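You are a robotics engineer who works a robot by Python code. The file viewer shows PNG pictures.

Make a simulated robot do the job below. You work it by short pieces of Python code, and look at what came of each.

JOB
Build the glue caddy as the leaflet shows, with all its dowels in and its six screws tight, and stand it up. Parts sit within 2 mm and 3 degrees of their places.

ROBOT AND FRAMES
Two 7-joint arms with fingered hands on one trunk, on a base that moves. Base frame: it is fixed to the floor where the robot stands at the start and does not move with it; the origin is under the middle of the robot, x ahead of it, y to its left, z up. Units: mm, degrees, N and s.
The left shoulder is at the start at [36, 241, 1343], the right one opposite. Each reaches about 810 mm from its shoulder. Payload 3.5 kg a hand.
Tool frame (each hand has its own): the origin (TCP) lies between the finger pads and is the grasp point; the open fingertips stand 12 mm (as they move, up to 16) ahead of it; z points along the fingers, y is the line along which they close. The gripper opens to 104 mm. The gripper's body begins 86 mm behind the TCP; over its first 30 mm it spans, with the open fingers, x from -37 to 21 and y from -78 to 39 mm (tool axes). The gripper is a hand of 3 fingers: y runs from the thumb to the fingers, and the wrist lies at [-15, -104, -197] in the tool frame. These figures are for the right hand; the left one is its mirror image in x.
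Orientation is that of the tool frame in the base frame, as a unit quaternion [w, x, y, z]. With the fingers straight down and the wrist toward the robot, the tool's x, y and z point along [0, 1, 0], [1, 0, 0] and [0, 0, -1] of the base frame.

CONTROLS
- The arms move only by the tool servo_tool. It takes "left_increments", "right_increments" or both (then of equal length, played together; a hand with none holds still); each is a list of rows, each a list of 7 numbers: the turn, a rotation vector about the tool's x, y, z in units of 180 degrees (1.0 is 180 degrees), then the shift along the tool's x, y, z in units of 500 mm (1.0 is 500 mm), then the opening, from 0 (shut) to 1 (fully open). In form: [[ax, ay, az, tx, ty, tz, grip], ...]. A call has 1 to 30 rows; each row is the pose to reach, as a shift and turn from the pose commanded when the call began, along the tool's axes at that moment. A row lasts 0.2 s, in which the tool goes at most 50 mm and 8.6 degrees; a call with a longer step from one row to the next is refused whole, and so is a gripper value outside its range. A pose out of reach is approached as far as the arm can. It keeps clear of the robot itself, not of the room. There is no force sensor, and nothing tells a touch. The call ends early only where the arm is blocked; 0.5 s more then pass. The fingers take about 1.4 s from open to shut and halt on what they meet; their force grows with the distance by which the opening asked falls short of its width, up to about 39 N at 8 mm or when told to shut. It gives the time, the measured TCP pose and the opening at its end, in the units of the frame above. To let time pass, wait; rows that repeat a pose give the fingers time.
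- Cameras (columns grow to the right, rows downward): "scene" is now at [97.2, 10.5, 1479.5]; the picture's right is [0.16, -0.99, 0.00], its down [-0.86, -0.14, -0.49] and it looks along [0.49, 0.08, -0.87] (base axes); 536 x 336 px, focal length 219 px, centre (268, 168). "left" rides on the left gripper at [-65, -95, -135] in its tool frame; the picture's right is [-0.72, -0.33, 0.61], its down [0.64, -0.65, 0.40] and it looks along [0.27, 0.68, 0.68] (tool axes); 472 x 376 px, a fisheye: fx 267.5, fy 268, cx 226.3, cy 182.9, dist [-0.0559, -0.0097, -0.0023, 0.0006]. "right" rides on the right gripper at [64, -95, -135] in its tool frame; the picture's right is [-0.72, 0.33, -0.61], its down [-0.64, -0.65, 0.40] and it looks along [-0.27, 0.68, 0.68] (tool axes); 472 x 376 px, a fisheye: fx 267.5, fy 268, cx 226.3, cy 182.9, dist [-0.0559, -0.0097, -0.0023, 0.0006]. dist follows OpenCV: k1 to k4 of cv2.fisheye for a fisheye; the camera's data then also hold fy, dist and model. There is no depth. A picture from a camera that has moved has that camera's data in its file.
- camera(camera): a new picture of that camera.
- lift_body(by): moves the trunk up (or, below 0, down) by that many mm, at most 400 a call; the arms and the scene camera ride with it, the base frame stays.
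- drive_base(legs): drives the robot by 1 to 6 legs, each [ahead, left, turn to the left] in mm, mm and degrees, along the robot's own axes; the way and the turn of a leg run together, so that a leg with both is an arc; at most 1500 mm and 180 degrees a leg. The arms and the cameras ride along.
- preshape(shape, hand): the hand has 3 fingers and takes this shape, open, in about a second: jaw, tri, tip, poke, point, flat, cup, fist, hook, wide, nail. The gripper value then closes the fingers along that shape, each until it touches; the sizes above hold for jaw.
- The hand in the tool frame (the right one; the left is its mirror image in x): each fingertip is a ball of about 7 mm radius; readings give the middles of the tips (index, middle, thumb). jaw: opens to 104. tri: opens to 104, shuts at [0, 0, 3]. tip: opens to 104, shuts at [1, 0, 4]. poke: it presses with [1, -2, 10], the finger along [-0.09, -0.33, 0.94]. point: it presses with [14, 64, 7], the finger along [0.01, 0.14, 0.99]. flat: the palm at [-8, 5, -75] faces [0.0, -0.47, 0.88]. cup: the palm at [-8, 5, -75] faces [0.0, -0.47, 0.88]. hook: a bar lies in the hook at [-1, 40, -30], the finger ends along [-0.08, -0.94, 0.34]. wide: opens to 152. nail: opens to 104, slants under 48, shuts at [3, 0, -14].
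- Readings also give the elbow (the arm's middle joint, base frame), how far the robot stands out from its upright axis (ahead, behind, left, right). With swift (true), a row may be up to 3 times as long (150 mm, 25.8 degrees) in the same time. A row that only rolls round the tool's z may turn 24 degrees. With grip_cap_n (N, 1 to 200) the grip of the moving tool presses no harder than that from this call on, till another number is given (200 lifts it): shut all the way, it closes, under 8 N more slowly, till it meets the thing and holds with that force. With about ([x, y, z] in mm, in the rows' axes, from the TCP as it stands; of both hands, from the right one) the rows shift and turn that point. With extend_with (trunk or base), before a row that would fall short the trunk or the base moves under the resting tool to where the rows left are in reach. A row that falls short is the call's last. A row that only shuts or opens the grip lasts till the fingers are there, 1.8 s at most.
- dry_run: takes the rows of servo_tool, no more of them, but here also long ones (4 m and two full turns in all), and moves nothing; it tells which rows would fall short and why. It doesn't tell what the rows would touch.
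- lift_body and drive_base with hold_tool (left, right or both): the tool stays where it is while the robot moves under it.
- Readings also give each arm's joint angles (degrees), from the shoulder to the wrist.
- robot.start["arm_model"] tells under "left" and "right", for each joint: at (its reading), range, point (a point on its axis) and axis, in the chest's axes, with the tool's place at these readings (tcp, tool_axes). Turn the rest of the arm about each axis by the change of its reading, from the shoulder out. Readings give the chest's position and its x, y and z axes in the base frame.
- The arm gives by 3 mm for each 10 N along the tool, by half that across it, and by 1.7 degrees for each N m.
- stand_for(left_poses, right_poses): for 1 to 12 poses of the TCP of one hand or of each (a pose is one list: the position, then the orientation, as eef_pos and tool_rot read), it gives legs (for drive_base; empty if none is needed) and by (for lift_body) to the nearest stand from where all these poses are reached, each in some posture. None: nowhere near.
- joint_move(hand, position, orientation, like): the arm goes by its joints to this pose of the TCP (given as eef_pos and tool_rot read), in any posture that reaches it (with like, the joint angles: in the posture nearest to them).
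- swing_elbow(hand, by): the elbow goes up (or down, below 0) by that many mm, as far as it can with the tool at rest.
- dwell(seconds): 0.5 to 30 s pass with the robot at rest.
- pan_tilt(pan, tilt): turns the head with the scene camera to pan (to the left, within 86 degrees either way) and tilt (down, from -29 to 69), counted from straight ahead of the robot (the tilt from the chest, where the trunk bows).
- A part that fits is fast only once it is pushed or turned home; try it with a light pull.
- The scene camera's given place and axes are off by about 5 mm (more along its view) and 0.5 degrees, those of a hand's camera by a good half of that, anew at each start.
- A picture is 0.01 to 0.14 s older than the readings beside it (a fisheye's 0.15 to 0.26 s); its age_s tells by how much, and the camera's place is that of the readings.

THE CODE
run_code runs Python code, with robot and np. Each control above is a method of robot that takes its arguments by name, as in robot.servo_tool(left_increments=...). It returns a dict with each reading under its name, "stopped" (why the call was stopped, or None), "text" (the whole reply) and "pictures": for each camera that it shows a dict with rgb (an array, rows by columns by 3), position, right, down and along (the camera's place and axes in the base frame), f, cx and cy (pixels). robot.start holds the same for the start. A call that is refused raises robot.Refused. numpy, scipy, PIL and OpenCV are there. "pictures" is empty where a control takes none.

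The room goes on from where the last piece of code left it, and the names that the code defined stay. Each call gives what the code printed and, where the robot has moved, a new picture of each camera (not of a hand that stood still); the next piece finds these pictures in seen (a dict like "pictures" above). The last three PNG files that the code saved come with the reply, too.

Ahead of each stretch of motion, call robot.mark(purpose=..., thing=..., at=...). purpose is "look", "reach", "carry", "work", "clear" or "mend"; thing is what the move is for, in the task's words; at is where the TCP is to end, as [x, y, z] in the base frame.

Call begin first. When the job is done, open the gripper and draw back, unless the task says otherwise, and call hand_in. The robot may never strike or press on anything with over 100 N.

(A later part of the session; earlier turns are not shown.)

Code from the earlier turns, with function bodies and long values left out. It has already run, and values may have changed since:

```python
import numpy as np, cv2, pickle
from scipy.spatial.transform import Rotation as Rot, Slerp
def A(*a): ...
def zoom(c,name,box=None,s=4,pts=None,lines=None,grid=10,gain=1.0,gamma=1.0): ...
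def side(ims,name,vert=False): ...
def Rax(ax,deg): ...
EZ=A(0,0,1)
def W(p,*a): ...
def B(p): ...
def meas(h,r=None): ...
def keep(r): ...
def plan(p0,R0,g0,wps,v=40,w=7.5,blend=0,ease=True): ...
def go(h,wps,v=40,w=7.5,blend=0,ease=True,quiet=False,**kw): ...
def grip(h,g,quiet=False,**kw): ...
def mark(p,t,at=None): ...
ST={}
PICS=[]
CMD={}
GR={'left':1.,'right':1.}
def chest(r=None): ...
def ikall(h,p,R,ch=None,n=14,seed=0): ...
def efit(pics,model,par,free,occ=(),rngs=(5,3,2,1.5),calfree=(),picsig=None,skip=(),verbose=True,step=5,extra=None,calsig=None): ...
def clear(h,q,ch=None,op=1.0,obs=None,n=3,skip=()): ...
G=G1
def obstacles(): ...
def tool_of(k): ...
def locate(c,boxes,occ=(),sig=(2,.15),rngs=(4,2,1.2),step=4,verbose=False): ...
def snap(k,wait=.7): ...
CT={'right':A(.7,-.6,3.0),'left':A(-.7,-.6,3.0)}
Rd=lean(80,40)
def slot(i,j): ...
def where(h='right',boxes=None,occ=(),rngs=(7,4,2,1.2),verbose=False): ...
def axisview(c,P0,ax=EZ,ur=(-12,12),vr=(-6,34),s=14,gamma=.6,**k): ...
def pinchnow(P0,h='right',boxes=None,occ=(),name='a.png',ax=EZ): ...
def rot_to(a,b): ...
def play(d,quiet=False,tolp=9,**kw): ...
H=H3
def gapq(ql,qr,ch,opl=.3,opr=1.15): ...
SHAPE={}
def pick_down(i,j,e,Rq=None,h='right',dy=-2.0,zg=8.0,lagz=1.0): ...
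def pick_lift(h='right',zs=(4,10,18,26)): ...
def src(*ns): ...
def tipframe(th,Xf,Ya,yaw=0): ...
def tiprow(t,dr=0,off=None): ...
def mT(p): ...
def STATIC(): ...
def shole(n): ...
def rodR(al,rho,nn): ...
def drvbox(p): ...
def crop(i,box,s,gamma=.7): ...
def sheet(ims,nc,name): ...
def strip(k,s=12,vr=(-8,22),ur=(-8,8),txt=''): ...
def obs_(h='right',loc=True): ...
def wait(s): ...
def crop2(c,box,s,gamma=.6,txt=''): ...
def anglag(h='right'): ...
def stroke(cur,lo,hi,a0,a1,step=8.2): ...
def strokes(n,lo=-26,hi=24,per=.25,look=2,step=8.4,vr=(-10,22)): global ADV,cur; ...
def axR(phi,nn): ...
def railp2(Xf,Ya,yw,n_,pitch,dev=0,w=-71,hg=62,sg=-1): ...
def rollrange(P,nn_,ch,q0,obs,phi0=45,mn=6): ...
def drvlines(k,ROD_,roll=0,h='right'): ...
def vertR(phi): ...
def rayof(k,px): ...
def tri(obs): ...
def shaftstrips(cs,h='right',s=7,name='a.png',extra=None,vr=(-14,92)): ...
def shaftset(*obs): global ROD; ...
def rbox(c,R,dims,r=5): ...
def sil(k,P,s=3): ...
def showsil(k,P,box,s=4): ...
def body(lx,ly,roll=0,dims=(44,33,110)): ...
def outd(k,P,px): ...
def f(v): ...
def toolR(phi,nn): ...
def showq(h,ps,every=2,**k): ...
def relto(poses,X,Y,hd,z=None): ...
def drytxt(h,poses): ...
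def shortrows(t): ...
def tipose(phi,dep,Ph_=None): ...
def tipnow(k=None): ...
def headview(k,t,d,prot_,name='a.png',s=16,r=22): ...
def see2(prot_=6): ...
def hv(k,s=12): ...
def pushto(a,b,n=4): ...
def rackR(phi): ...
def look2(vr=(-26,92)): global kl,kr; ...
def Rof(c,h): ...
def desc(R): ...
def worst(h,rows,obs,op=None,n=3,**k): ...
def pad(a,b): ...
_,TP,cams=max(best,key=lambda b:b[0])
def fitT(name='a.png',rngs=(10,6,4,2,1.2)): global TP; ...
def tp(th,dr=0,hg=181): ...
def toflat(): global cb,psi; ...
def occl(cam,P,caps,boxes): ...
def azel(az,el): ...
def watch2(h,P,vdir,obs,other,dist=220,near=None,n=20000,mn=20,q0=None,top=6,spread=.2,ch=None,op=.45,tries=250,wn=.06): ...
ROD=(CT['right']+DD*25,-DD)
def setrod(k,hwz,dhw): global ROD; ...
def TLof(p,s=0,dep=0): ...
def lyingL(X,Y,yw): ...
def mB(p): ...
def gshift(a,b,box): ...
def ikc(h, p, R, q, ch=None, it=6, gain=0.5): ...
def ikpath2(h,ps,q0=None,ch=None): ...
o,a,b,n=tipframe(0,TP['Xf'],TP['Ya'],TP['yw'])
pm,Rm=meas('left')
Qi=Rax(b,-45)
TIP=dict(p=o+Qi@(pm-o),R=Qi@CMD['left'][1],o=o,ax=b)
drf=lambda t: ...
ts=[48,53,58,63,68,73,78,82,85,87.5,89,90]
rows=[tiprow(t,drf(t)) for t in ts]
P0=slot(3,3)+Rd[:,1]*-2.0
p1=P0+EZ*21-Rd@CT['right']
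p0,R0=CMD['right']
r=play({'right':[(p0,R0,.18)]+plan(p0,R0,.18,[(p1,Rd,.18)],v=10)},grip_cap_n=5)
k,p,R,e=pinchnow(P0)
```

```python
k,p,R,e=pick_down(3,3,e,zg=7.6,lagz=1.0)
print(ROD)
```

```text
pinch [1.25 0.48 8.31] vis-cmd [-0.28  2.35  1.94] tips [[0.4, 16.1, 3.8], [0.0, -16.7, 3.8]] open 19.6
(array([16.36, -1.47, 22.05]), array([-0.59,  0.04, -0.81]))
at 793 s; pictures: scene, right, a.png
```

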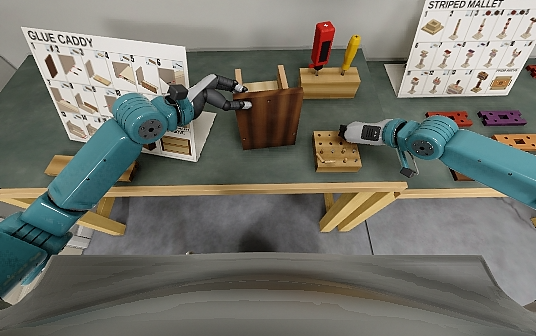

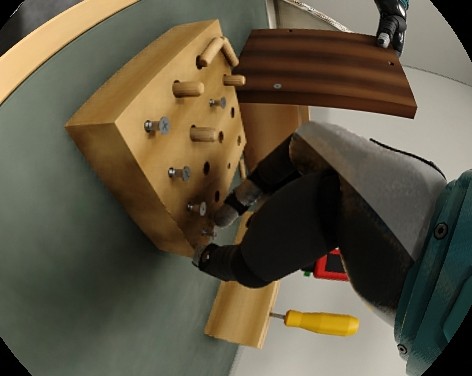

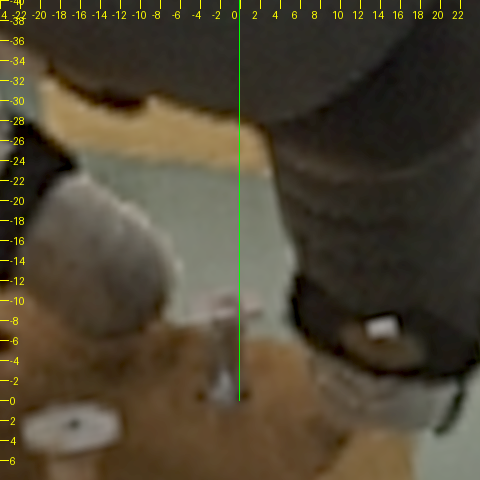

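```python
p0,R0=CMD['right']
go('right',[(p0+W(-1.2,0,-1.3)-W(0,0,0),R0,.18)],v=4,quiet=True)
k,p,R,e=pinchnow(P0,name=None)
assert abs(e[2]-7.3)<1.3 and abs(B(e)[0])<1.6
mark('carry','screw',shole('sL')[0])
k,p,R=pick_lift(zs=(4,10,18,26,36,48))
```

```text
pinch [ 0.54 -0.71  8.63] vis-cmd [0.2  1.16 3.55] tips [[-0.1, 17.1, 3.9], [0.0, -16.7, 3.8]] open 17.3
Traceback (most recent call last):
  File "code431", line 4, in <module>
    assert abs(e[2]-7.3)<1.3 and abs(B(e)[0])<1.6
           ^^^^^^^^^^^^^^^^^^^^^^^^^^^^^^^^^^^^^^
AssertionError
at 794 s; pictures: scene
```

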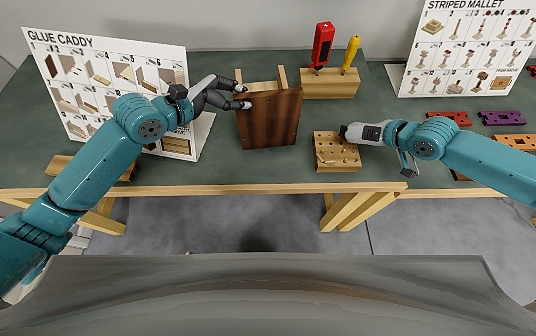

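```python
p0,R0=CMD['right']; CMD['right']=(p0,R0)
mark('carry','screw',shole('sL')[0])
play({'right':[(p0+EZ*1.5,R0,.18)]},quiet=True)
k,p,R=pick_lift(zs=(4,10,18,26,36,48))
```

```text
0.0 [[1.7, 7.2, 5.6], [-9.3, -4.0, -48.2], [0.6, -11.3, 2.6]]
0.0 [[1.6, 3.2, 4.2], [-8.8, -3.6, -49.0], [-0.9, -7.3, 3.4]]
at 799 s; pictures: scene, right, a.png
```

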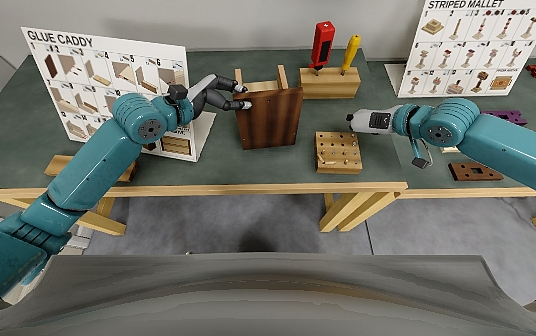

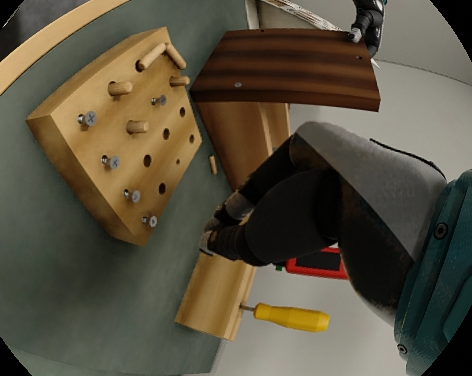

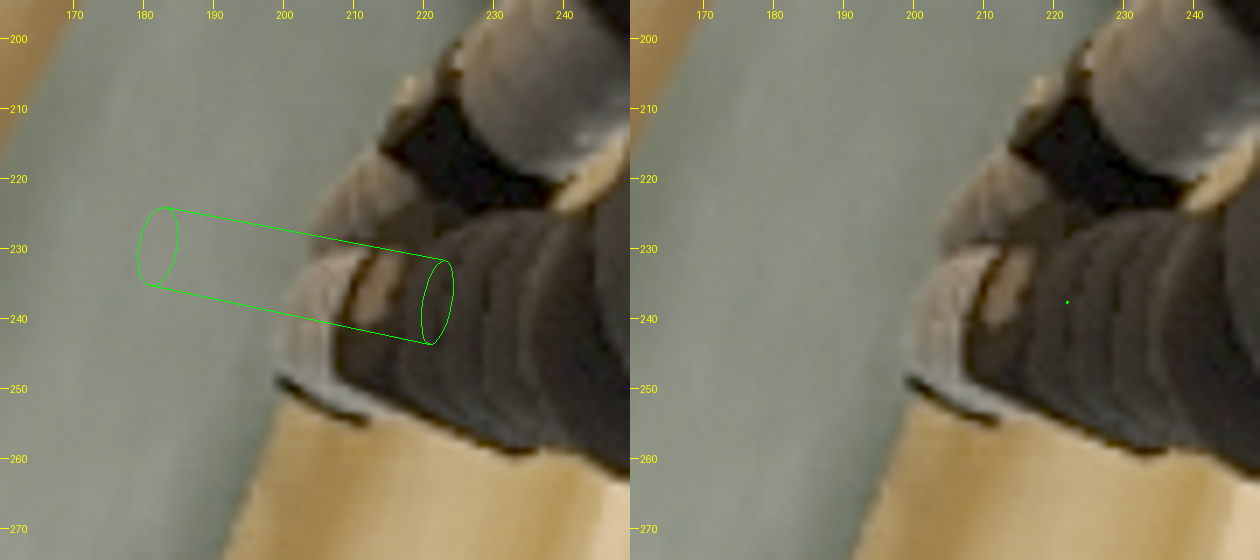

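```python
print(CT,ST['r']['right_fingertips'])
kk=locate(snap('right'),STATIC(),sig=(2.5,.3),rngs=(7,4,2,1.2))
ims=[axisview(kk,slot(i,3),EZ,ur=(-10,10),vr=(-6,18),s=20)[0] for i in (3,2,1)]
side(ims,'a.png')
Rr=[c_ for c_ in PICS if c_['name']=='right']
print([c_['t'] for c_ in Rr][-8:])
# earlier screw pick in history
hist=[(c_['t'],B(tool_of(c_)[0]).round(1)) for c_ in Rr if np.linalg.norm(B(tool_of(c_)[0])[:2]-A(387,-621))<75 and B(tool_of(c_)[0])[2]<856]
for h_ in hist: print(h_)
```

```text
{'right': array([ 0.7, -0.6,  3. ]), 'left': array([-0.7, -0.6,  3. ])} [[1.6, 3.2, 4.2], [-8.8, -3.6, -49.0], [-0.9, -7.3, 3.4]]
[779.2, 784.2, 786.9, 790.8, 792.1, 793.1, 798.5, 798.5]
(117.4, array([ 340.3, -576.7,  850.2]))
(118.3, array([ 340.3, -575.3,  850.3]))
(124.0, array([ 339.1, -607.9,  849.8]))
(125.5, array([ 339.1, -608.1,  849.4]))
(139.4, array([ 426.4, -576.3,  846.2]))
(141.3, array([ 429.4, -577.7,  848.6]))
(143.1, array([ 428.8, -577.5,  848.1]))
(144.0, array([ 430. , -577.5,  855.8]))
(168.9, array([ 398.5, -576.8,  847.2]))
(275.4, array([ 396.9, -608.7,  847.8]))
(292.9, array([ 428.6, -637.2,  847.5]))
(416.3, array([ 428.3, -607.5,  847. ]))
(417.5, array([ 428.8, -607.8,  846.7]))
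(691.8, array([ 399. , -638.5,  848.1]))
(792.1, array([ 429.4, -667.8,  847.9]))
(793.1, array([ 428.1, -670.8,  846.9]))
at 801 s; pictures: a.png
```

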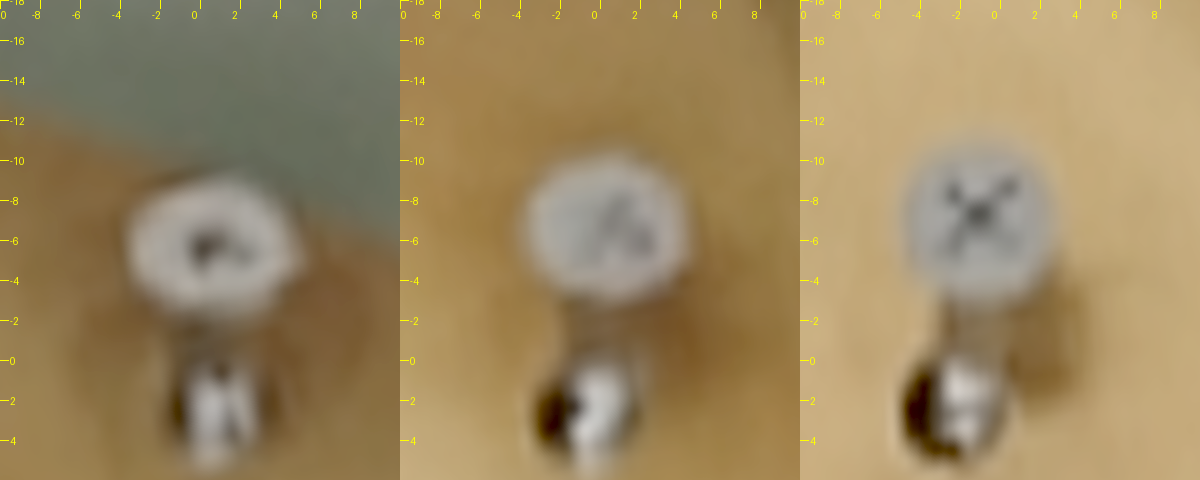

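```python
blk=[b_ for b_ in STATIC() if b_.name=='block']
def byt(t): return [c_ for c_ in Rr if abs(c_['t']-t)<.06][0]
ims=[]
for t,sl in [(416.3,(3,1)),(417.5,(3,1)),(792.1,(3,3)),(793.1,(3,3))]:
    c0=byt(t); c_=locate(c0,blk,sig=(2.5,.3),rngs=(7,4,2,1.2)); p,R=tool_of(c_)
    print(t,'pinch',B(p+R@CT['right']-slot(*sl)),'vis-enc',B(p-tool_of(c0)[0]),desc(R))
    ims.append(axisview(c_,slot(*sl),EZ,ur=(-22,22),vr=(-6,24),s=10,gamma=.55)[0])
sheet(ims,2,'a.png')
print([c_['t'] for c_ in Rr if 414<c_['t']<426])
```

```text
416.3 pinch [0.12 0.11 9.1 ] vis-enc [2.99 2.11 0.43] y az 80 el 0 | z az -10 tilt 40
417.5 pinch [ 0.65 -0.48  9.02] vis-enc [3.04 1.86 0.66] y az 80 el 0 | z az -10 tilt 40
792.1 pinch [ 0.94 -1.45  8.16] vis-enc [ 2.08  0.88 -1.4 ] y az 80 el 0 | z az -10 tilt 40
793.1 pinch [ 0.22 -2.64  8.51] vis-enc [ 2.73  2.71 -0.05] y az 80 el 0 | z az -10 tilt 41
[414.6, 416.3, 417.5, 420.2, 422.3]
at 801 s; pictures: a.png
```

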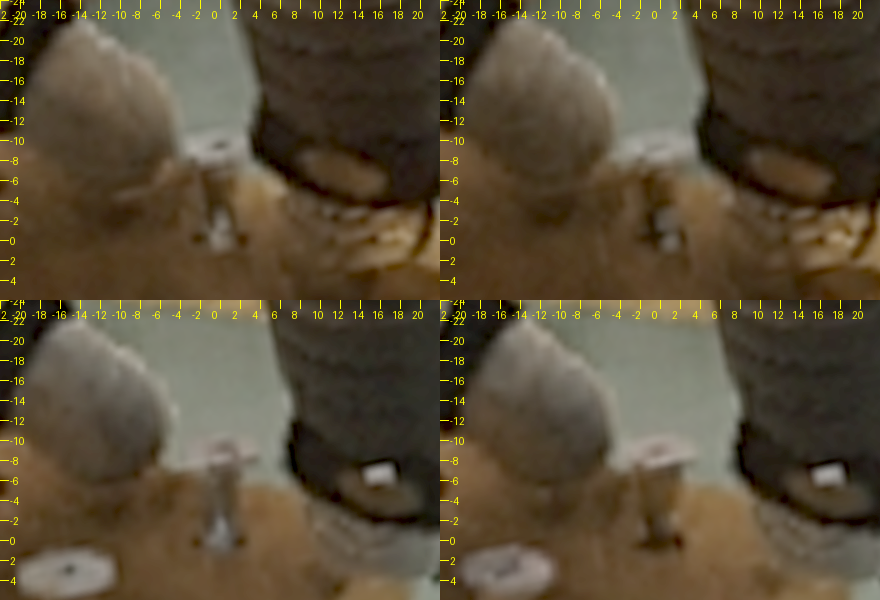

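```python
mark('mend','screw',slot(3,3))
P0=slot(3,3)+Rd[:,1]*1.0
k,p,R=where('right',blk); off=p-CMD['right'][0]; print(B(off))
p1=P0+EZ*19-Rd@CT['right']-off*A(1,1,0); p0,R0=CMD['right']
r=play({'right':[(p0-EZ*4,R0,.16)]+plan(p0-EZ*4,R0,.16,[(p1,Rd,.16)],v=10)})
k,p,R,e=pinchnow(P0,boxes=blk)
```

```text
[ 6.75  5.5  -1.3 ]
right bench [ 424.14 -669.37  854.8 ] off [ 0.12  0.59 -2.55] ang [-0.06 -0.05 -0.22] open 16.5 q [37.5, 60.6, -58.4, 108.2, 52.9, -25.6, -47.8] elbow [  75. -915. 1092.]
t 803.2 robot bench [ -71.89 -420.02] head 16.3 chest z 1229.0 stopped None
pinch [-0.13  1.68 16.11] vis-cmd [ 6.57  7.13 -2.9 ] tips [[-0.2, 15.4, 3.7], [0.4, -16.3, 3.0]] open 16.5
at 803 s; pictures: scene, right, a.png
```

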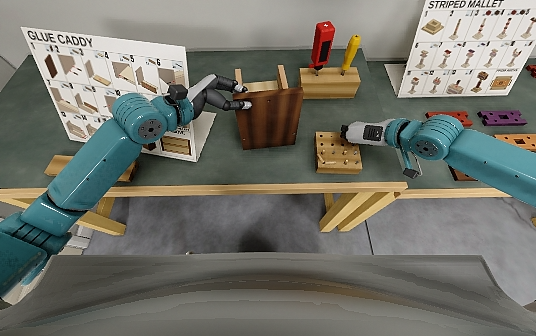

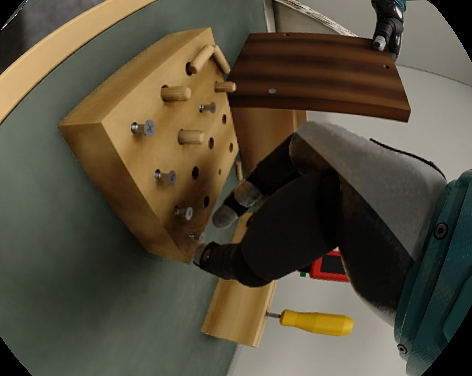

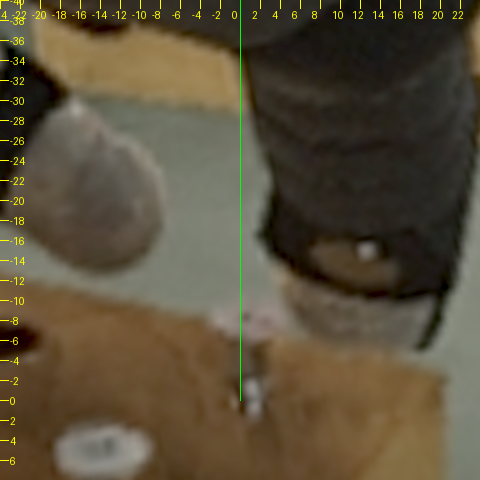

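```python
p1=CMD['right'][0]-e*A(.6,.6,1)+EZ*6.3
go('right',[(p1,None,None)],v=4.5,quiet=True)
k,p,R,e=pinchnow(P0,boxes=blk)
```

```text
pinch [ 1.02 -0.44  8.85] vis-cmd [ 7.63  6.01 -0.35] tips [[-0.2, 15.4, 3.7], [0.4, -16.3, 3.0]] open 16.6
at 805 s; pictures: scene, right, a.png
```

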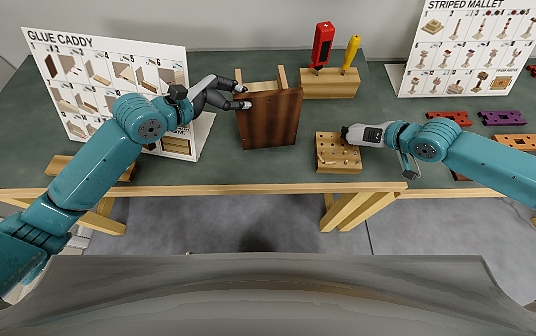

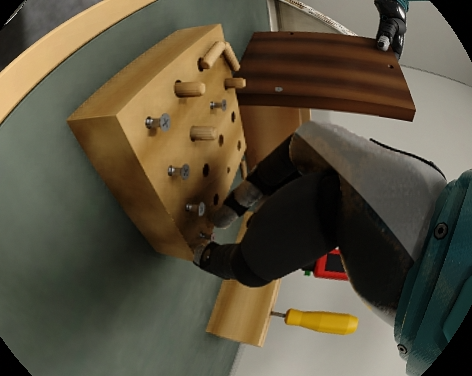

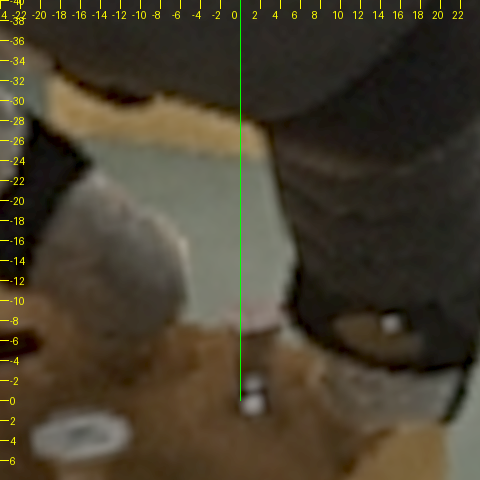

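```python
p0,R0=CMD['right']
play({'right':[(p0+W(-.8,0,-1.5)-W(0,0,0),R0,.16)]},quiet=True)
grip('right',0,grip_cap_n=5,quiet=True)
k,p,R,e=pinchnow(P0,boxes=blk)
```

```text
pinch [0.55 0.64 9.44] vis-cmd [7.95 7.08 1.74] tips [[1.0, 10.7, 6.0], [0.0, -13.3, 1.6]] open 5.1
at 810 s; pictures: scene, right, a.png
```

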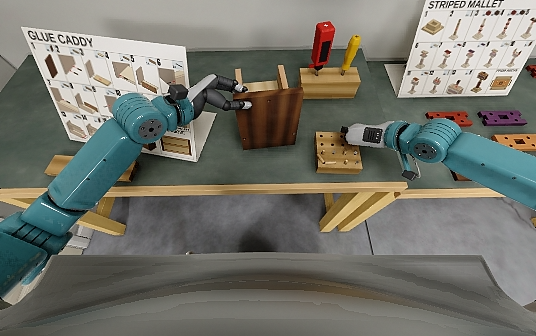

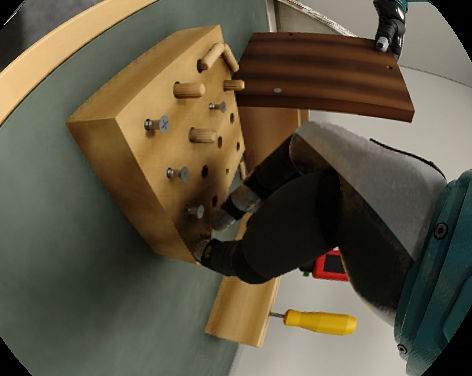

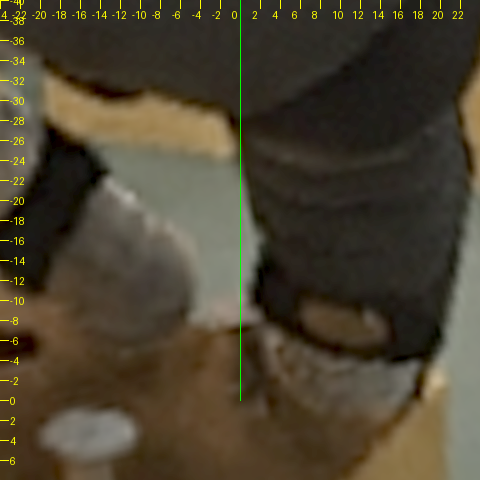

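```python
p0,R0=CMD['right']
play({'right':[(p0+EZ*.4,R0,0)]*4},grip_cap_n=9,quiet=True)
k,p,R,e=pinchnow(P0,boxes=blk)
```

```text
pinch [0.88 1.15 9.4 ] vis-cmd [8.28 7.59 1.3 ] tips [[0.6, 5.9, 4.5], [-0.4, -11.7, 3.2]] open 2.5
at 812 s; pictures: scene, a.png
```

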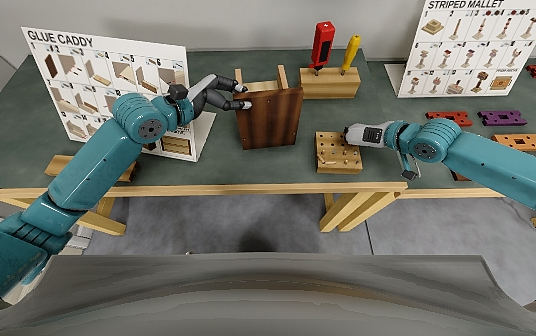

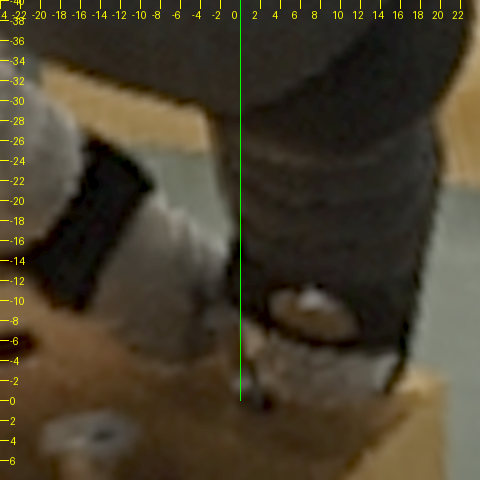

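```python
mark('carry','screw',shole('sL')[0])
p0,R0=CMD['right']
play({'right':[(p0+EZ*z,R0,0) for z in (3,8,14)]},quiet=True)
k,p,R,e=pinchnow(P0,boxes=blk)
```

```text
pinch [-0.87 -0.19 18.29] vis-cmd [ 6.55  6.26 -3.81] tips [[1.0, 3.7, 3.6], [-1.1, -9.1, 3.3]] open 0.0
at 813 s; pictures: scene, right, a.png
```

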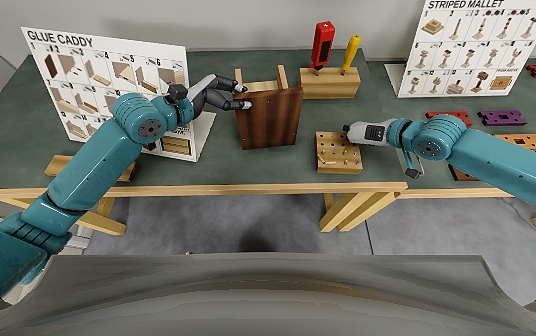

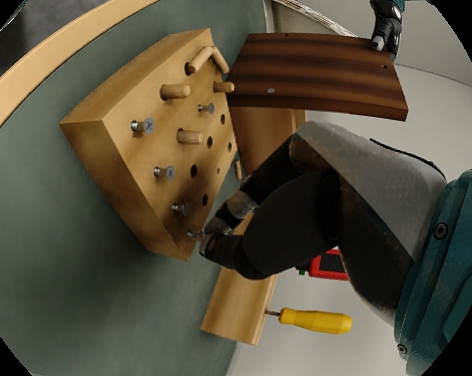

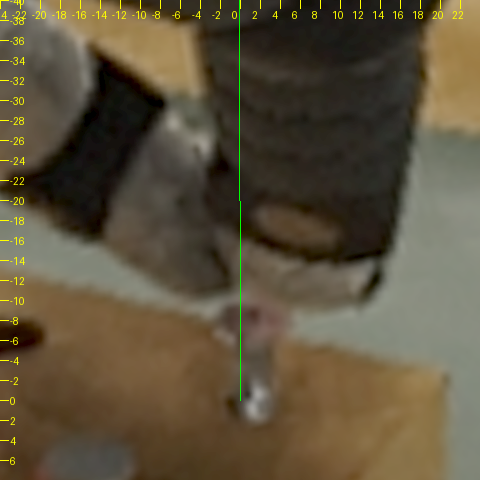

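```python
ims=[crop(byt(t)['rgb'],(160,195,260,275),5) if False else zoom(byt(t),None,box=(150,190,260,275),s=5,gamma=.6) for t in (420.2,422.3)]
print([type(i) for i in ims])
try: side(ims,'a.png')
except Exception as e: print(e)
for t in (420.2,422.3): print(t,B(tool_of(byt(t))[0]),[k_ for k_ in byt(t).keys()])
import glob; print(sorted(glob.glob('/workdir/runs/start0/*'))[:30])
import linecache
hits=[k_ for k_ in linecache.cache if str(k_).startswith('code')]; print(len(hits),hits[:3],hits[-3:])
```

```text
[<class 'PIL.Image.Image'>, <class 'PIL.Image.Image'>]
420.2 [ 429.41 -610.09  856.84] ['position', 'right', 'down', 'along', 'f', 'cx', 'cy', 'fy', 'dist', 'model', 'age_s', 'rgb', 'name', 't', 'left_eef_pos', 'left_tool_rot', 'right_eef_pos', 'right_tool_rot', 'left_opening', 'right_opening', 'left_fingertips', 'right_fingertips', 'robot x, y, heading', 'head pan, tilt', 'chest position', 'chest axes', 'id', '_R0', '_p0', 'masks']
422.3 [ 428.98 -609.22  893.42] ['position', 'right', 'down', 'along', 'f', 'cx', 'cy', 'fy', 'dist', 'model', 'age_s', 'rgb', 'name', 't', 'left_eef_pos', 'left_tool_rot', 'right_eef_pos', 'right_tool_rot', 'left_opening', 'right_opening', 'left_fingertips', 'right_fingertips', 'robot x, y, heading', 'head pan, tilt', 'chest position', 'chest axes', 'id', '_R0', '_p0', 'masks']
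['/workdir/runs/start0/a.png', '/workdir/runs/start0/b.png', '/workdir/runs/start0/c.png', '/workdir/runs/start0/lib.py', '/workdir/runs/start0/lib2.py', '/workdir/runs/start0/lib3.py', '/workdir/runs/start0/lib4.py', '/workdir/runs/start0/lib5.py', '/workdir/runs/start0/now.json', '/workdir/runs/start0/pics', '/workdir/runs/start0/printed.txt']
441 ['code0', 'code1', 'code2'] ['code438', 'code439', 'code440']
at 813 s; pictures: a.png
```

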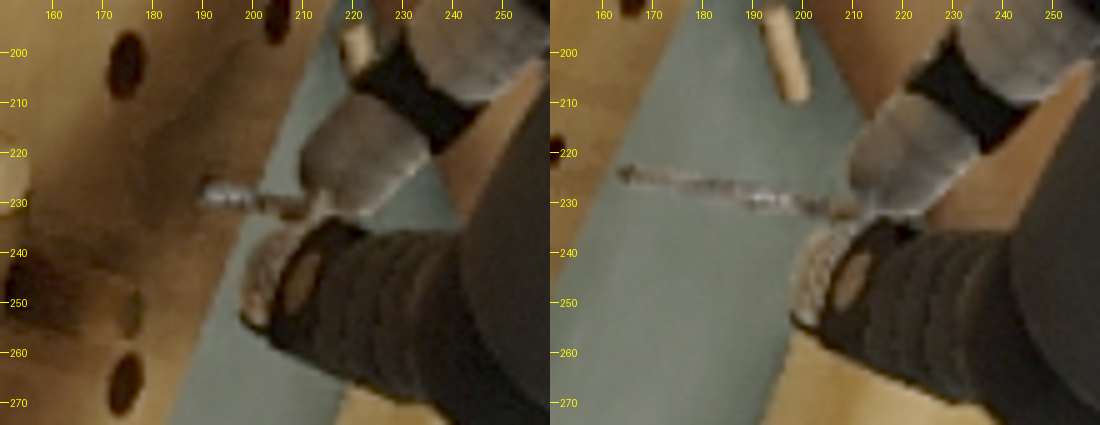

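```python
for t in (414.6,416.3,417.5,420.2,422.3,792.1,793.1): c_=byt(t); print(t,c_['right_opening'],c_['right_fingertips'])
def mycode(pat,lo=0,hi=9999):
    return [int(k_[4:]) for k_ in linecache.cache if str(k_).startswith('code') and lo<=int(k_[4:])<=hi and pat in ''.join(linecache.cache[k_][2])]
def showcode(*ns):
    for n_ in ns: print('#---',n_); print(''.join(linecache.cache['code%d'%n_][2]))
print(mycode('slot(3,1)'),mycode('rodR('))
ns=mycode('slot(3,1)',0,430); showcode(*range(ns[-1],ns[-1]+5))
```

```text
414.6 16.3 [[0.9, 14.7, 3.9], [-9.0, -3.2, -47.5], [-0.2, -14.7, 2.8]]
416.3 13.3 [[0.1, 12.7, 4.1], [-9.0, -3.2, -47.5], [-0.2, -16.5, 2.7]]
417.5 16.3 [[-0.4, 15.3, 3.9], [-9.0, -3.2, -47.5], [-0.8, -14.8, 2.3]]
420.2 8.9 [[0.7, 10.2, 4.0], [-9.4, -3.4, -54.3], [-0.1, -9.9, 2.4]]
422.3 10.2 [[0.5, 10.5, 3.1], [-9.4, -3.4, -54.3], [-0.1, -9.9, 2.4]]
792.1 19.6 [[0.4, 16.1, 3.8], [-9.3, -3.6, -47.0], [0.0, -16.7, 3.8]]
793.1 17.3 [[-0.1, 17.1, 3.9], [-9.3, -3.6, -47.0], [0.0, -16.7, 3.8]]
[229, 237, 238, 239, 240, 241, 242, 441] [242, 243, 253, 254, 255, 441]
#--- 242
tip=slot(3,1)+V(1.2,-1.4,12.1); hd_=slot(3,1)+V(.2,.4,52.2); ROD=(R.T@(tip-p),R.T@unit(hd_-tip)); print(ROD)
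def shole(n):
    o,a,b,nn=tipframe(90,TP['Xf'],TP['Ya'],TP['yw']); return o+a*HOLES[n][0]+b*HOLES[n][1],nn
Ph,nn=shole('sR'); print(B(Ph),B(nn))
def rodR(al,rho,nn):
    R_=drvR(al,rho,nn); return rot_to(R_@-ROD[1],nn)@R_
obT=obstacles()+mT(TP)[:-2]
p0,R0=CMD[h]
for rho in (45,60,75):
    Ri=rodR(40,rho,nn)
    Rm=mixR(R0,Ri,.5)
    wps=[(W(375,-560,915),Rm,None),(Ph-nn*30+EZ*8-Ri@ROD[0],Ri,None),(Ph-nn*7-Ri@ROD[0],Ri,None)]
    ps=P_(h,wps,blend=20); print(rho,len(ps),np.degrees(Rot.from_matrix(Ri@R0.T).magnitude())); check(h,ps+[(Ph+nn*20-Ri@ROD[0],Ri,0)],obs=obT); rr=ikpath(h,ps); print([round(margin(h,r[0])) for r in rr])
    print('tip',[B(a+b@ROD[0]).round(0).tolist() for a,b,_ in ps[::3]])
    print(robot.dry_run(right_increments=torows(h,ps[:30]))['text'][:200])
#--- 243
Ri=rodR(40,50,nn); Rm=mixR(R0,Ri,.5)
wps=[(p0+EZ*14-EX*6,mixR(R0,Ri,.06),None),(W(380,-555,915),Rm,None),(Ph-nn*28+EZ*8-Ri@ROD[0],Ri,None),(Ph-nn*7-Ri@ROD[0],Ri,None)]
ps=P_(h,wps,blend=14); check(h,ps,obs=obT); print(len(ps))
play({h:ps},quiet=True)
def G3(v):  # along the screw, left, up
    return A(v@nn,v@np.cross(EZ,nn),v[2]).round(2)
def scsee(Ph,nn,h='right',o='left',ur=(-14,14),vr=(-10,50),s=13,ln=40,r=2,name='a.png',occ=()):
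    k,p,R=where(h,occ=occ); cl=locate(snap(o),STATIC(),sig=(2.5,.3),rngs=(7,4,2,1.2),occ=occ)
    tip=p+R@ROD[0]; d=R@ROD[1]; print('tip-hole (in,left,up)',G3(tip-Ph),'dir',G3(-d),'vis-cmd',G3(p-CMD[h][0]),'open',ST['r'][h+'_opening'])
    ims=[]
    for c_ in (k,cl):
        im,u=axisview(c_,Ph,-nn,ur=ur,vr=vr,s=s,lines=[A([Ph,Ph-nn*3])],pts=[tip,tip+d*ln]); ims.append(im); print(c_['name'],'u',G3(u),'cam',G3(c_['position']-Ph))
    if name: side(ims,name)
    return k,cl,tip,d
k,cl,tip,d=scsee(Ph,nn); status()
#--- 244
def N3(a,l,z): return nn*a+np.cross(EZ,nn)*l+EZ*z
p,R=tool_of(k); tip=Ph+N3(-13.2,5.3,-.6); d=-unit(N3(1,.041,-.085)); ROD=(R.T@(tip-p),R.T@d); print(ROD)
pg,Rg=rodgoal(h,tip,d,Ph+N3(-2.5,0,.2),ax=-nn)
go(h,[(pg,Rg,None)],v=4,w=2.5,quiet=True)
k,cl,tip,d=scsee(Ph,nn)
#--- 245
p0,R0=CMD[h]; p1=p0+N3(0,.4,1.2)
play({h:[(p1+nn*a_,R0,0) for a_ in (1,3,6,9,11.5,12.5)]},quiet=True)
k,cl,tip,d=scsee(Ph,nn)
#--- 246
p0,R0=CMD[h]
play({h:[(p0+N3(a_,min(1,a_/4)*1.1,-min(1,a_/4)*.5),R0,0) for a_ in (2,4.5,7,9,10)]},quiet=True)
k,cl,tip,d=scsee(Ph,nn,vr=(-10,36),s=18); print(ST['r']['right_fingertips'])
at 813 s; pictures: none, as the robot has not moved
```

```python
Hn,_,cams=efit([snap('right'),snap('left'),snap('scene')],mT,TP,dict(kX=8,kY=8,ka=4,Xf=3,Ya=3,yw=2),rngs=(7,4,2,1.2),picsig=(1.5,.2),step=4)
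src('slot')
sh=Rd[:,1]; Rs15=Rax(sh,25)@Rd
if Rs15[2,2]>Rd[2,2]: Rs15=Rax(sh,-25)@Rd
print(desc(Rs15))
Ph,nn=shole('sL'); print(B(Ph))
ROD=(CT['right']+Rs15.T@(-EZ*38),Rs15.T@EZ); print(ROD)
ql=A(ST['r']['left_joint angles'])
for rho in (20,50,80,110):
    Ri=rodR(15,rho,nn); out=[]
    for a_ in (-7,21):
        p_=Ph+nn*a_-Ri@ROD[0]; m,q=ikall('right',p_,Ri,None,n=8)[0]
        out.append((round(m),q.round().tolist(),clear('right',q,None,.1,obstacles()+mT(TP)[:-2],n=2),gapq(ql,q,chest(),.2,.1)[0]))
    print(rho,round(np.degrees(Rot.from_matrix(Ri@Rs15.T).magnitude())),*out,sep='\n   ')
```

```text
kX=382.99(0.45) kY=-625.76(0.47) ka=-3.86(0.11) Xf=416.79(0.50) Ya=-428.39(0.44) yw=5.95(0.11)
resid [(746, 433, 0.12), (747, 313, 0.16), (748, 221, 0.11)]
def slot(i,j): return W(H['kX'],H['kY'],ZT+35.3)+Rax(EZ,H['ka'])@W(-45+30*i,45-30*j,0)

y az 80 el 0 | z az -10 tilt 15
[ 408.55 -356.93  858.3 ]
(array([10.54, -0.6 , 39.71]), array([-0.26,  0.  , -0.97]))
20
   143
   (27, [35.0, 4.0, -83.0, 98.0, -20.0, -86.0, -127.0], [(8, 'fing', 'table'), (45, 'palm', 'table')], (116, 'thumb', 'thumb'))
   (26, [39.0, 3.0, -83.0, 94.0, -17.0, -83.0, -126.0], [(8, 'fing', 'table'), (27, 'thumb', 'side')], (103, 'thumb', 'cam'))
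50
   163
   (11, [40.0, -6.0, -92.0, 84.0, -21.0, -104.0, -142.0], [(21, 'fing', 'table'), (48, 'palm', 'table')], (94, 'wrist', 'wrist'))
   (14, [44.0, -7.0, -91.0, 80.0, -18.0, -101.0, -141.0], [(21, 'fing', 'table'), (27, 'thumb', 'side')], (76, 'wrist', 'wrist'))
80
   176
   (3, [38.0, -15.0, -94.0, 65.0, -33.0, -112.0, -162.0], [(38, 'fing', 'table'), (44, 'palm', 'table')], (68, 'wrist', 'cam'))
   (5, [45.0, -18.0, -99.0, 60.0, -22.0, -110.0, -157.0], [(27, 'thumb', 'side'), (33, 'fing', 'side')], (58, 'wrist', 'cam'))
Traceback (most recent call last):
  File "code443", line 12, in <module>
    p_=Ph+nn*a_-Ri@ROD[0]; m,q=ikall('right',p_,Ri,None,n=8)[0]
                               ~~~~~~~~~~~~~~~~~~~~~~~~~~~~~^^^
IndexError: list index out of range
at 813 s; pictures: none, as the robot has not moved
```

```python
for k_ in ('kX','kY','ka'): H[k_]=TP[k_]=Hn[k_]; G[k_]=Hn[k_]
for k_ in ('Xf','Ya','yw'): TP[k_]=Hn[k_]
blk=[b_ for b_ in STATIC() if b_.name=='block']
Ph,nn=shole('sL')
for rho in (-70,-55,-40,-20,0):
    Ri=rodR(15,rho,nn); out=[]
    for a_ in (-7,21):
        p_=Ph+nn*a_-Ri@ROD[0]; res=ikall('right',p_,Ri,None,n=8)
        if not res: continue
        m,q=res[0]
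        out.append((round(m),q.round().tolist(),clear('right',q,None,.1,obstacles()+mT(TP)[:-2],n=2),gapq(ql,q,chest(),.2,.1)[0]))
    print(rho,round(np.degrees(Rot.from_matrix(Ri@Rs15.T).magnitude())),*out,sep='\n   ')
```

```text
-70
   95
   (31, [3.0, 8.0, -46.0, 90.0, -4.0, 7.0, -107.0], [(7, 'cam', 'table'), (8, 'palm', 'table')], (129, 'thumb', 'thumb'))
   (30, [8.0, 7.0, -46.0, 86.0, -2.0, 7.0, -106.0], [(-21, 'cam', 'table'), (3, 'palm', 'table')], (120, 'thumb', 'thumb'))
-55
   101
   (40, [17.0, 18.0, -66.0, 97.0, 124.0, 20.0, 130.0], [(12, 'fing', 'table'), (14, 'palm', 'table')], (126, 'thumb', 'thumb'))
   (38, [20.0, 16.0, -64.0, 92.0, 126.0, 17.0, 129.0], [(9, 'cam', 'table'), (10, 'palm', 'table')], (117, 'thumb', 'thumb'))
-40
   107
   (40, [17.0, 17.0, -65.0, 101.0, -30.0, -30.0, -88.0], [(6, 'fing', 'table'), (21, 'palm', 'table')], (123, 'thumb', 'thumb'))
   (38, [20.0, 15.0, -63.0, 97.0, -26.0, -28.0, -91.0], [(6, 'fing', 'table'), (18, 'palm', 'table')], (114, 'thumb', 'thumb'))
-20
   118
   (36, [19.0, 13.0, -66.0, 104.0, -23.0, -49.0, -111.0], [(3, 'fing', 'table'), (30, 'palm', 'table')], (120, 'thumb', 'thumb'))
   (35, [24.0, 12.0, -66.0, 100.0, -19.0, -47.0, -110.0], [(3, 'fing', 'table'), (27, 'palm', 'table')], (110, 'thumb', 'thumb'))
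0
   130
   (33, [28.0, 10.0, -76.0, 103.0, -21.0, -69.0, -118.0], [(3, 'fing', 'table'), (38, 'palm', 'table')], (117, 'thumb', 'thumb'))
   (32, [32.0, 9.0, -76.0, 99.0, -18.0, -67.0, -117.0], [(3, 'fing', 'table'), (27, 'thumb', 'side')], (107, 'thumb', 'thumb'))
at 813 s; pictures: none, as the robot has not moved
```

```python
for al in (0,-10):
  Rs=Rax(sh,1)@Rd; sg_=1 if Rs[2,2]<Rd[2,2] else -1
  Rs=Rax(sh,sg_*(40-al))@Rd; ROD=(CT['right']+Rs.T@(-EZ*38),Rs.T@EZ)
  pk=slot(3,3)+EZ*7-Rs@CT['right']; m,q=ikc('right',pk,Rs,A(ST['r']['right_joint angles']))[0],None
  print('al',al,desc(Rs),m.round(),clear('right',m,None,.2,obstacles()[:6]+obstacles()[7:]+mT(TP)[:-2],n=2))
  for rho in (-75,-60,-45):
    Ri=rodR(al,rho,nn); out=[]
    for a_ in (-7,21):
        p_=Ph+nn*a_-Ri@ROD[0]; res=ikall('right',p_,Ri,None,n=8)
        if not res: continue
        m,q=res[0]
        out.append((round(m),q.round().tolist(),clear('right',q,None,.1,obstacles()+mT(TP)[:-2],n=2),gapq(ql,q,chest(),.2,.1)[0]))
    print(rho,round(np.degrees(Rot.from_matrix(Ri@Rs.T).magnitude())),*out,sep='\n   ')
```

```text
al 0 y az 80 el -0 | z az -32 tilt 0 [ 52.  44. -53.  76.  94. -68. -66.] [(54, 'thumb', 'table'), (59, 'fing', 'table')]
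-75
   94
   (32, [5.0, 9.0, -50.0, 99.0, -32.0, -12.0, -65.0], [(30, 'palm', 'table'), (31, 'fing', 'table')], (124, 'thumb', 'thumb'))
   (31, [10.0, 8.0, -50.0, 95.0, -28.0, -12.0, -66.0], [(10, 'cam', 'table'), (26, 'palm', 'table')], (114, 'thumb', 'thumb'))
-60
   99
   (33, [8.0, 10.0, -54.0, 102.0, -26.0, -27.0, -80.0], [(22, 'fing', 'table'), (34, 'palm', 'table')], (122, 'thumb', 'thumb'))
   (31, [12.0, 8.0, -54.0, 98.0, -22.0, -26.0, -82.0], [(22, 'fing', 'table'), (28, 'thumb', 'side')], (112, 'thumb', 'thumb'))
-45
   105
   (30, [10.0, 7.0, -57.0, 103.0, -25.0, -41.0, -93.0], [(15, 'fing', 'table'), (37, 'palm', 'table')], (120, 'thumb', 'thumb'))
   (31, [17.0, 8.0, -60.0, 99.0, -23.0, -41.0, -88.0], [(15, 'fing', 'table'), (28, 'thumb', 'side')], (109, 'thumb', 'thumb'))
al -10 y az 80 el -0 | z az 170 tilt 10 [ 57.  38. -54.  62.  97. -78. -68.] [(53, 'thumb', 'table'), (58, 'fing', 'table')]
-75
   94
   (30, [5.0, 7.0, -49.0, 104.0, -14.0, -26.0, -77.0], [(37, 'fing', 'table'), (45, 'palm', 'table')], (119, 'thumb', 'thumb'))
   (29, [10.0, 6.0, -48.0, 100.0, -10.0, -25.0, -79.0], [(28, 'thumb', 'side'), (34, 'cam', 'table')], (102, 'thumb', 'palm'))
-60
   99
   (28, [8.0, 5.0, -52.0, 105.0, -19.0, -40.0, -84.0], [(28, 'fing', 'table'), (48, 'palm', 'table')], (117, 'thumb', 'thumb'))
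   (29, [15.0, 6.0, -55.0, 101.0, -17.0, -40.0, -79.0], [(28, 'fing', 'table'), (28, 'thumb', 'side')], (100, 'thumb', 'palm'))
-45
   105
   (29, [17.0, 6.0, -64.0, 104.0, -24.0, -57.0, -81.0], [(20, 'fing', 'table'), (48, 'palm', 'table')], (116, 'thumb', 'thumb'))
   (29, [24.0, 6.0, -66.0, 99.0, -20.0, -56.0, -78.0], [(20, 'fing', 'table'), (28, 'thumb', 'side')], (100, 'thumb', 'palm'))
at 813 s; pictures: none, as the robot has not moved
```

```python
Rs0=Rax(sh,sg_*40)@Rd; Rs0=rot_to(Rs0[:,2],-EZ)@Rs0
P0=slot(3,3)+Rs0[:,1]*1.0
k,p,R=where('right',blk); off=(p-CMD['right'][0])*A(1,1,0); print(B(off))
p0,R0=CMD['right']; p1=P0+EZ*20-Rs0@CT['right']-off
mark('mend','screw',p1)
r=play({'right':[(p0+EZ*4,R0,.16)]+plan(p0+EZ*4,R0,.16,[(p1,Rs0,.16)],v=10,w=7)},grip_cap_n=5)
k,p,R,e=pinchnow(P0,boxes=blk)
```

```text
[-0.19 -0.83  0.  ]
right bench [ 425.38 -671.43  856.6 ] off [-0.64 -0.03 -2.  ] ang [-0.14 -0.08 -0.4 ] open 12.5 q [57.4, 47.2, -61.3, 78.1, 98.7, -64.0, -64.6] elbow [ 159. -871. 1096.]
t 815.1 robot bench [ -71.89 -420.02] head 16.3 chest z 1229.0 stopped None
pinch [-0.43  1.1  16.04] vis-cmd [-0.64  0.27 -3.96] tips [[0.5, 15.0, 5.6], [0.0, -16.5, 3.2]] open 12.5
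at 815 s; pictures: scene, right, a.png
```

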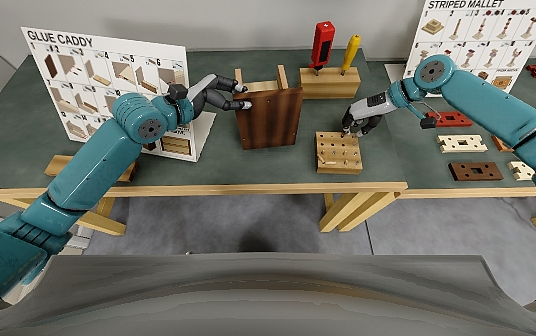

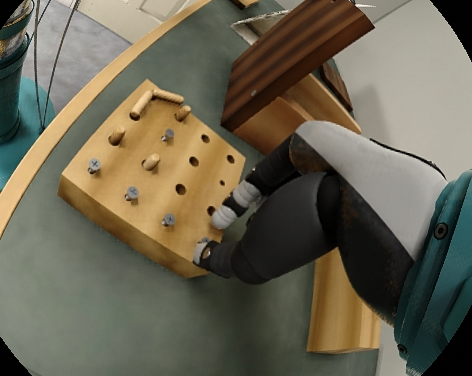

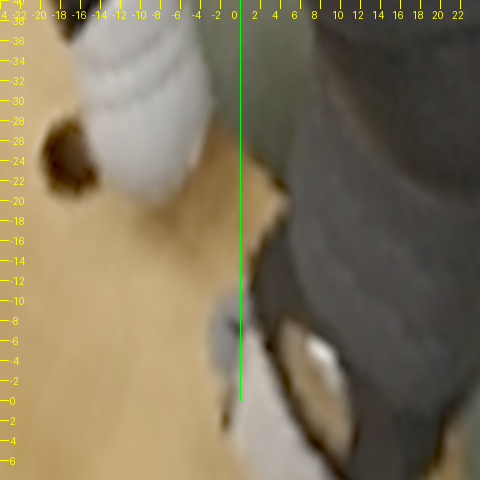

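```python
p1=CMD['right'][0]-e*A(.6,.6,1)+EZ*(7.5-2.0)
go('right',[(p1,None,None)],v=4.5,quiet=True)
k,p,R,e=pinchnow(P0,boxes=blk)
print([B(p+R@t-slot(3,3)).round(1) for t in A(ST['r']['right_fingertips'])[[0,2]]])
```

```text
pinch [0.17 0.7  8.71] vis-cmd [-0.29  0.51 -0.74] tips [[0.2, 15.6, 3.5], [0.0, -16.5, 3.2]] open 15.1
[array([ 3.7, 17.5,  8.3]), array([ -1.8, -14.1,   8.4])]
at 817 s; pictures: scene, right, a.png
```

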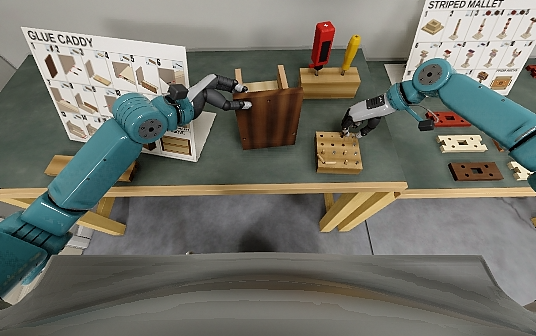

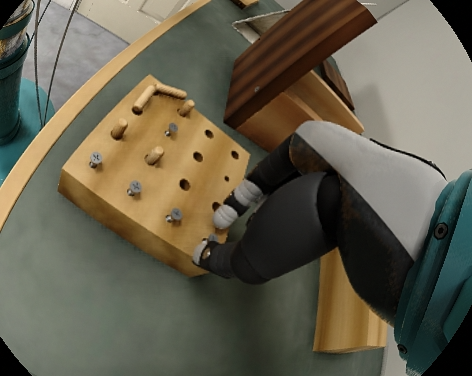

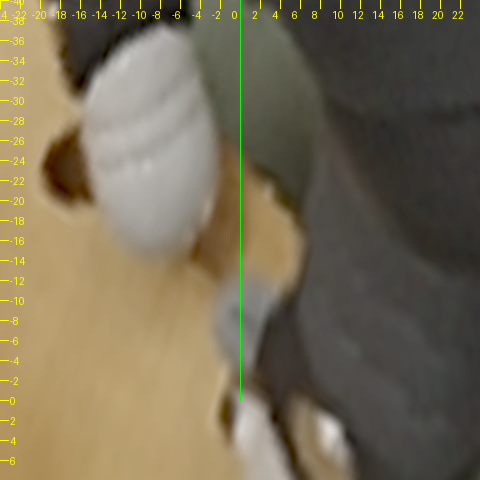

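```python
p0,R0=CMD['right']; z0=meas('right')[0][2]
play({'right':[(p0-EZ*2.2-Rs0[:,1]*.4,R0,.16)]},quiet=True)
k,p,R,e=pinchnow(P0,boxes=blk,name=None); print(meas('right')[0][2]-z0)
print([B(p+R@t-slot(3,3)).round(1) for t in A(ST['r']['right_fingertips'])[[0,2]]])
```

```text
pinch [0.3  0.67 8.34] vis-cmd [-0.09  0.86  1.09] tips [[0.4, 14.4, 3.8], [0.0, -16.5, 3.2]] open 13.7
0.10000000000002274
[array([ 3.4, 16.4,  7.7]), array([ -1.7, -14.1,   8. ])]
at 820 s; pictures: scene
```

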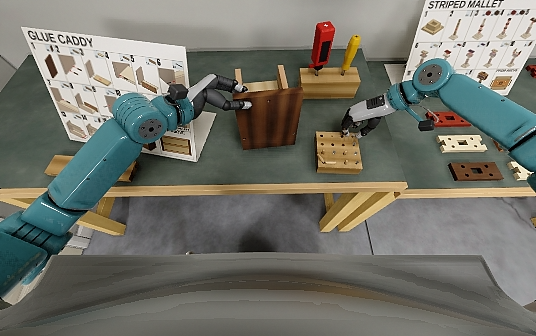

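```python
p0,R0=CMD['right']
play({'right':[(p0+EZ*1.2,R0,.16)]},quiet=True)
grip('right',0,grip_cap_n=6,quiet=True)
k,p,R,e=pinchnow(P0,boxes=blk,name=None)
print([B(p+R@t-slot(3,3)).round(1) for t in A(ST['r']['right_fingertips'])[[0,2]]])
play({'right':[(p0-EZ*1,R0,0),(p0-EZ*2.2,R0,0),(p0-EZ*2.2,R0,0)]},quiet=True)
k,p,R,e=pinchnow(P0,boxes=blk)
print([B(p+R@t-slot(3,3)).round(1) for t in A(ST['r']['right_fingertips'])[[0,2]]])
```

```text
pinch [1.28 1.41 8.84] vis-cmd [0.89 1.61 0.38] tips [[1.6, 7.8, 4.5], [-0.2, -14.7, 2.9]] open 5.4
[array([ 2.1, 10.8,  7.4]), array([ -0.2, -11.6,   8.8])]
pinch [1.41 1.56 8.71] vis-cmd [1.02 1.76 3.66] tips [[0.8, 5.4, 4.6], [-0.3, -12.2, 2.1]] open 6.2
[array([2.6, 8.5, 7.2]), array([ 0.5, -9. ,  9.5])]
at 825 s; pictures: scene, right, a.png
```

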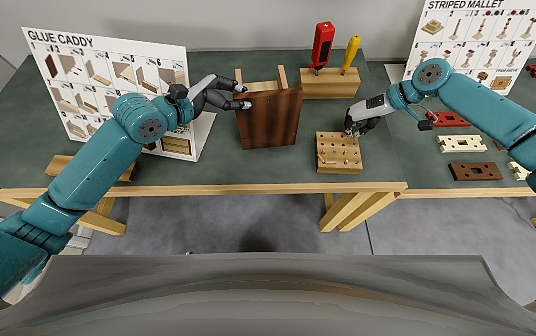

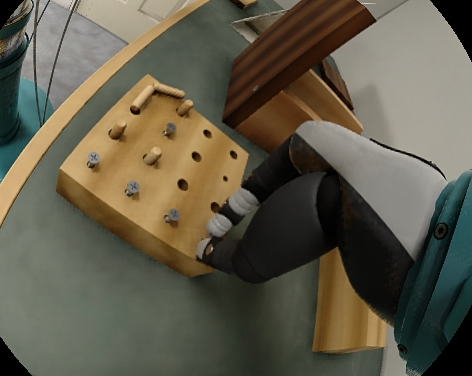

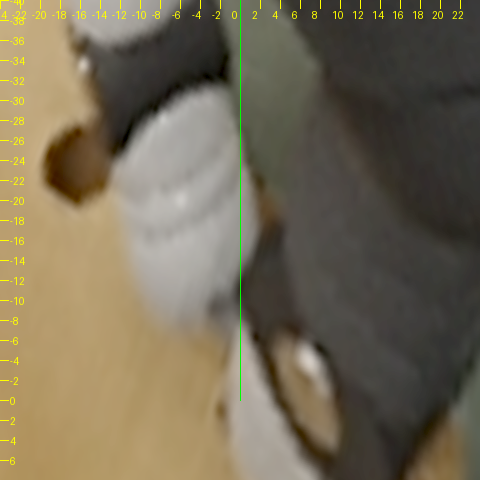

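```python
p0,R0=CMD['right']
mark('carry','screw',shole('sL')[0])
play({'right':[(p0+EZ*z,R0,0) for z in (4,9,14,18)]},quiet=True)
k,p,R,e=pinchnow(P0,boxes=blk,name=None)
zoom(k,'a.png',box=(160,195,260,285),s=8,gamma=.7)
```

```text
pinch [ 0.88 -0.46 19.33] vis-cmd [ 0.49 -0.23 -3.73] tips [[0.8, 5.4, 4.6], [-0.3, -12.2, 2.1]] open 6.1
at 826 s; pictures: scene, right, a.png
```

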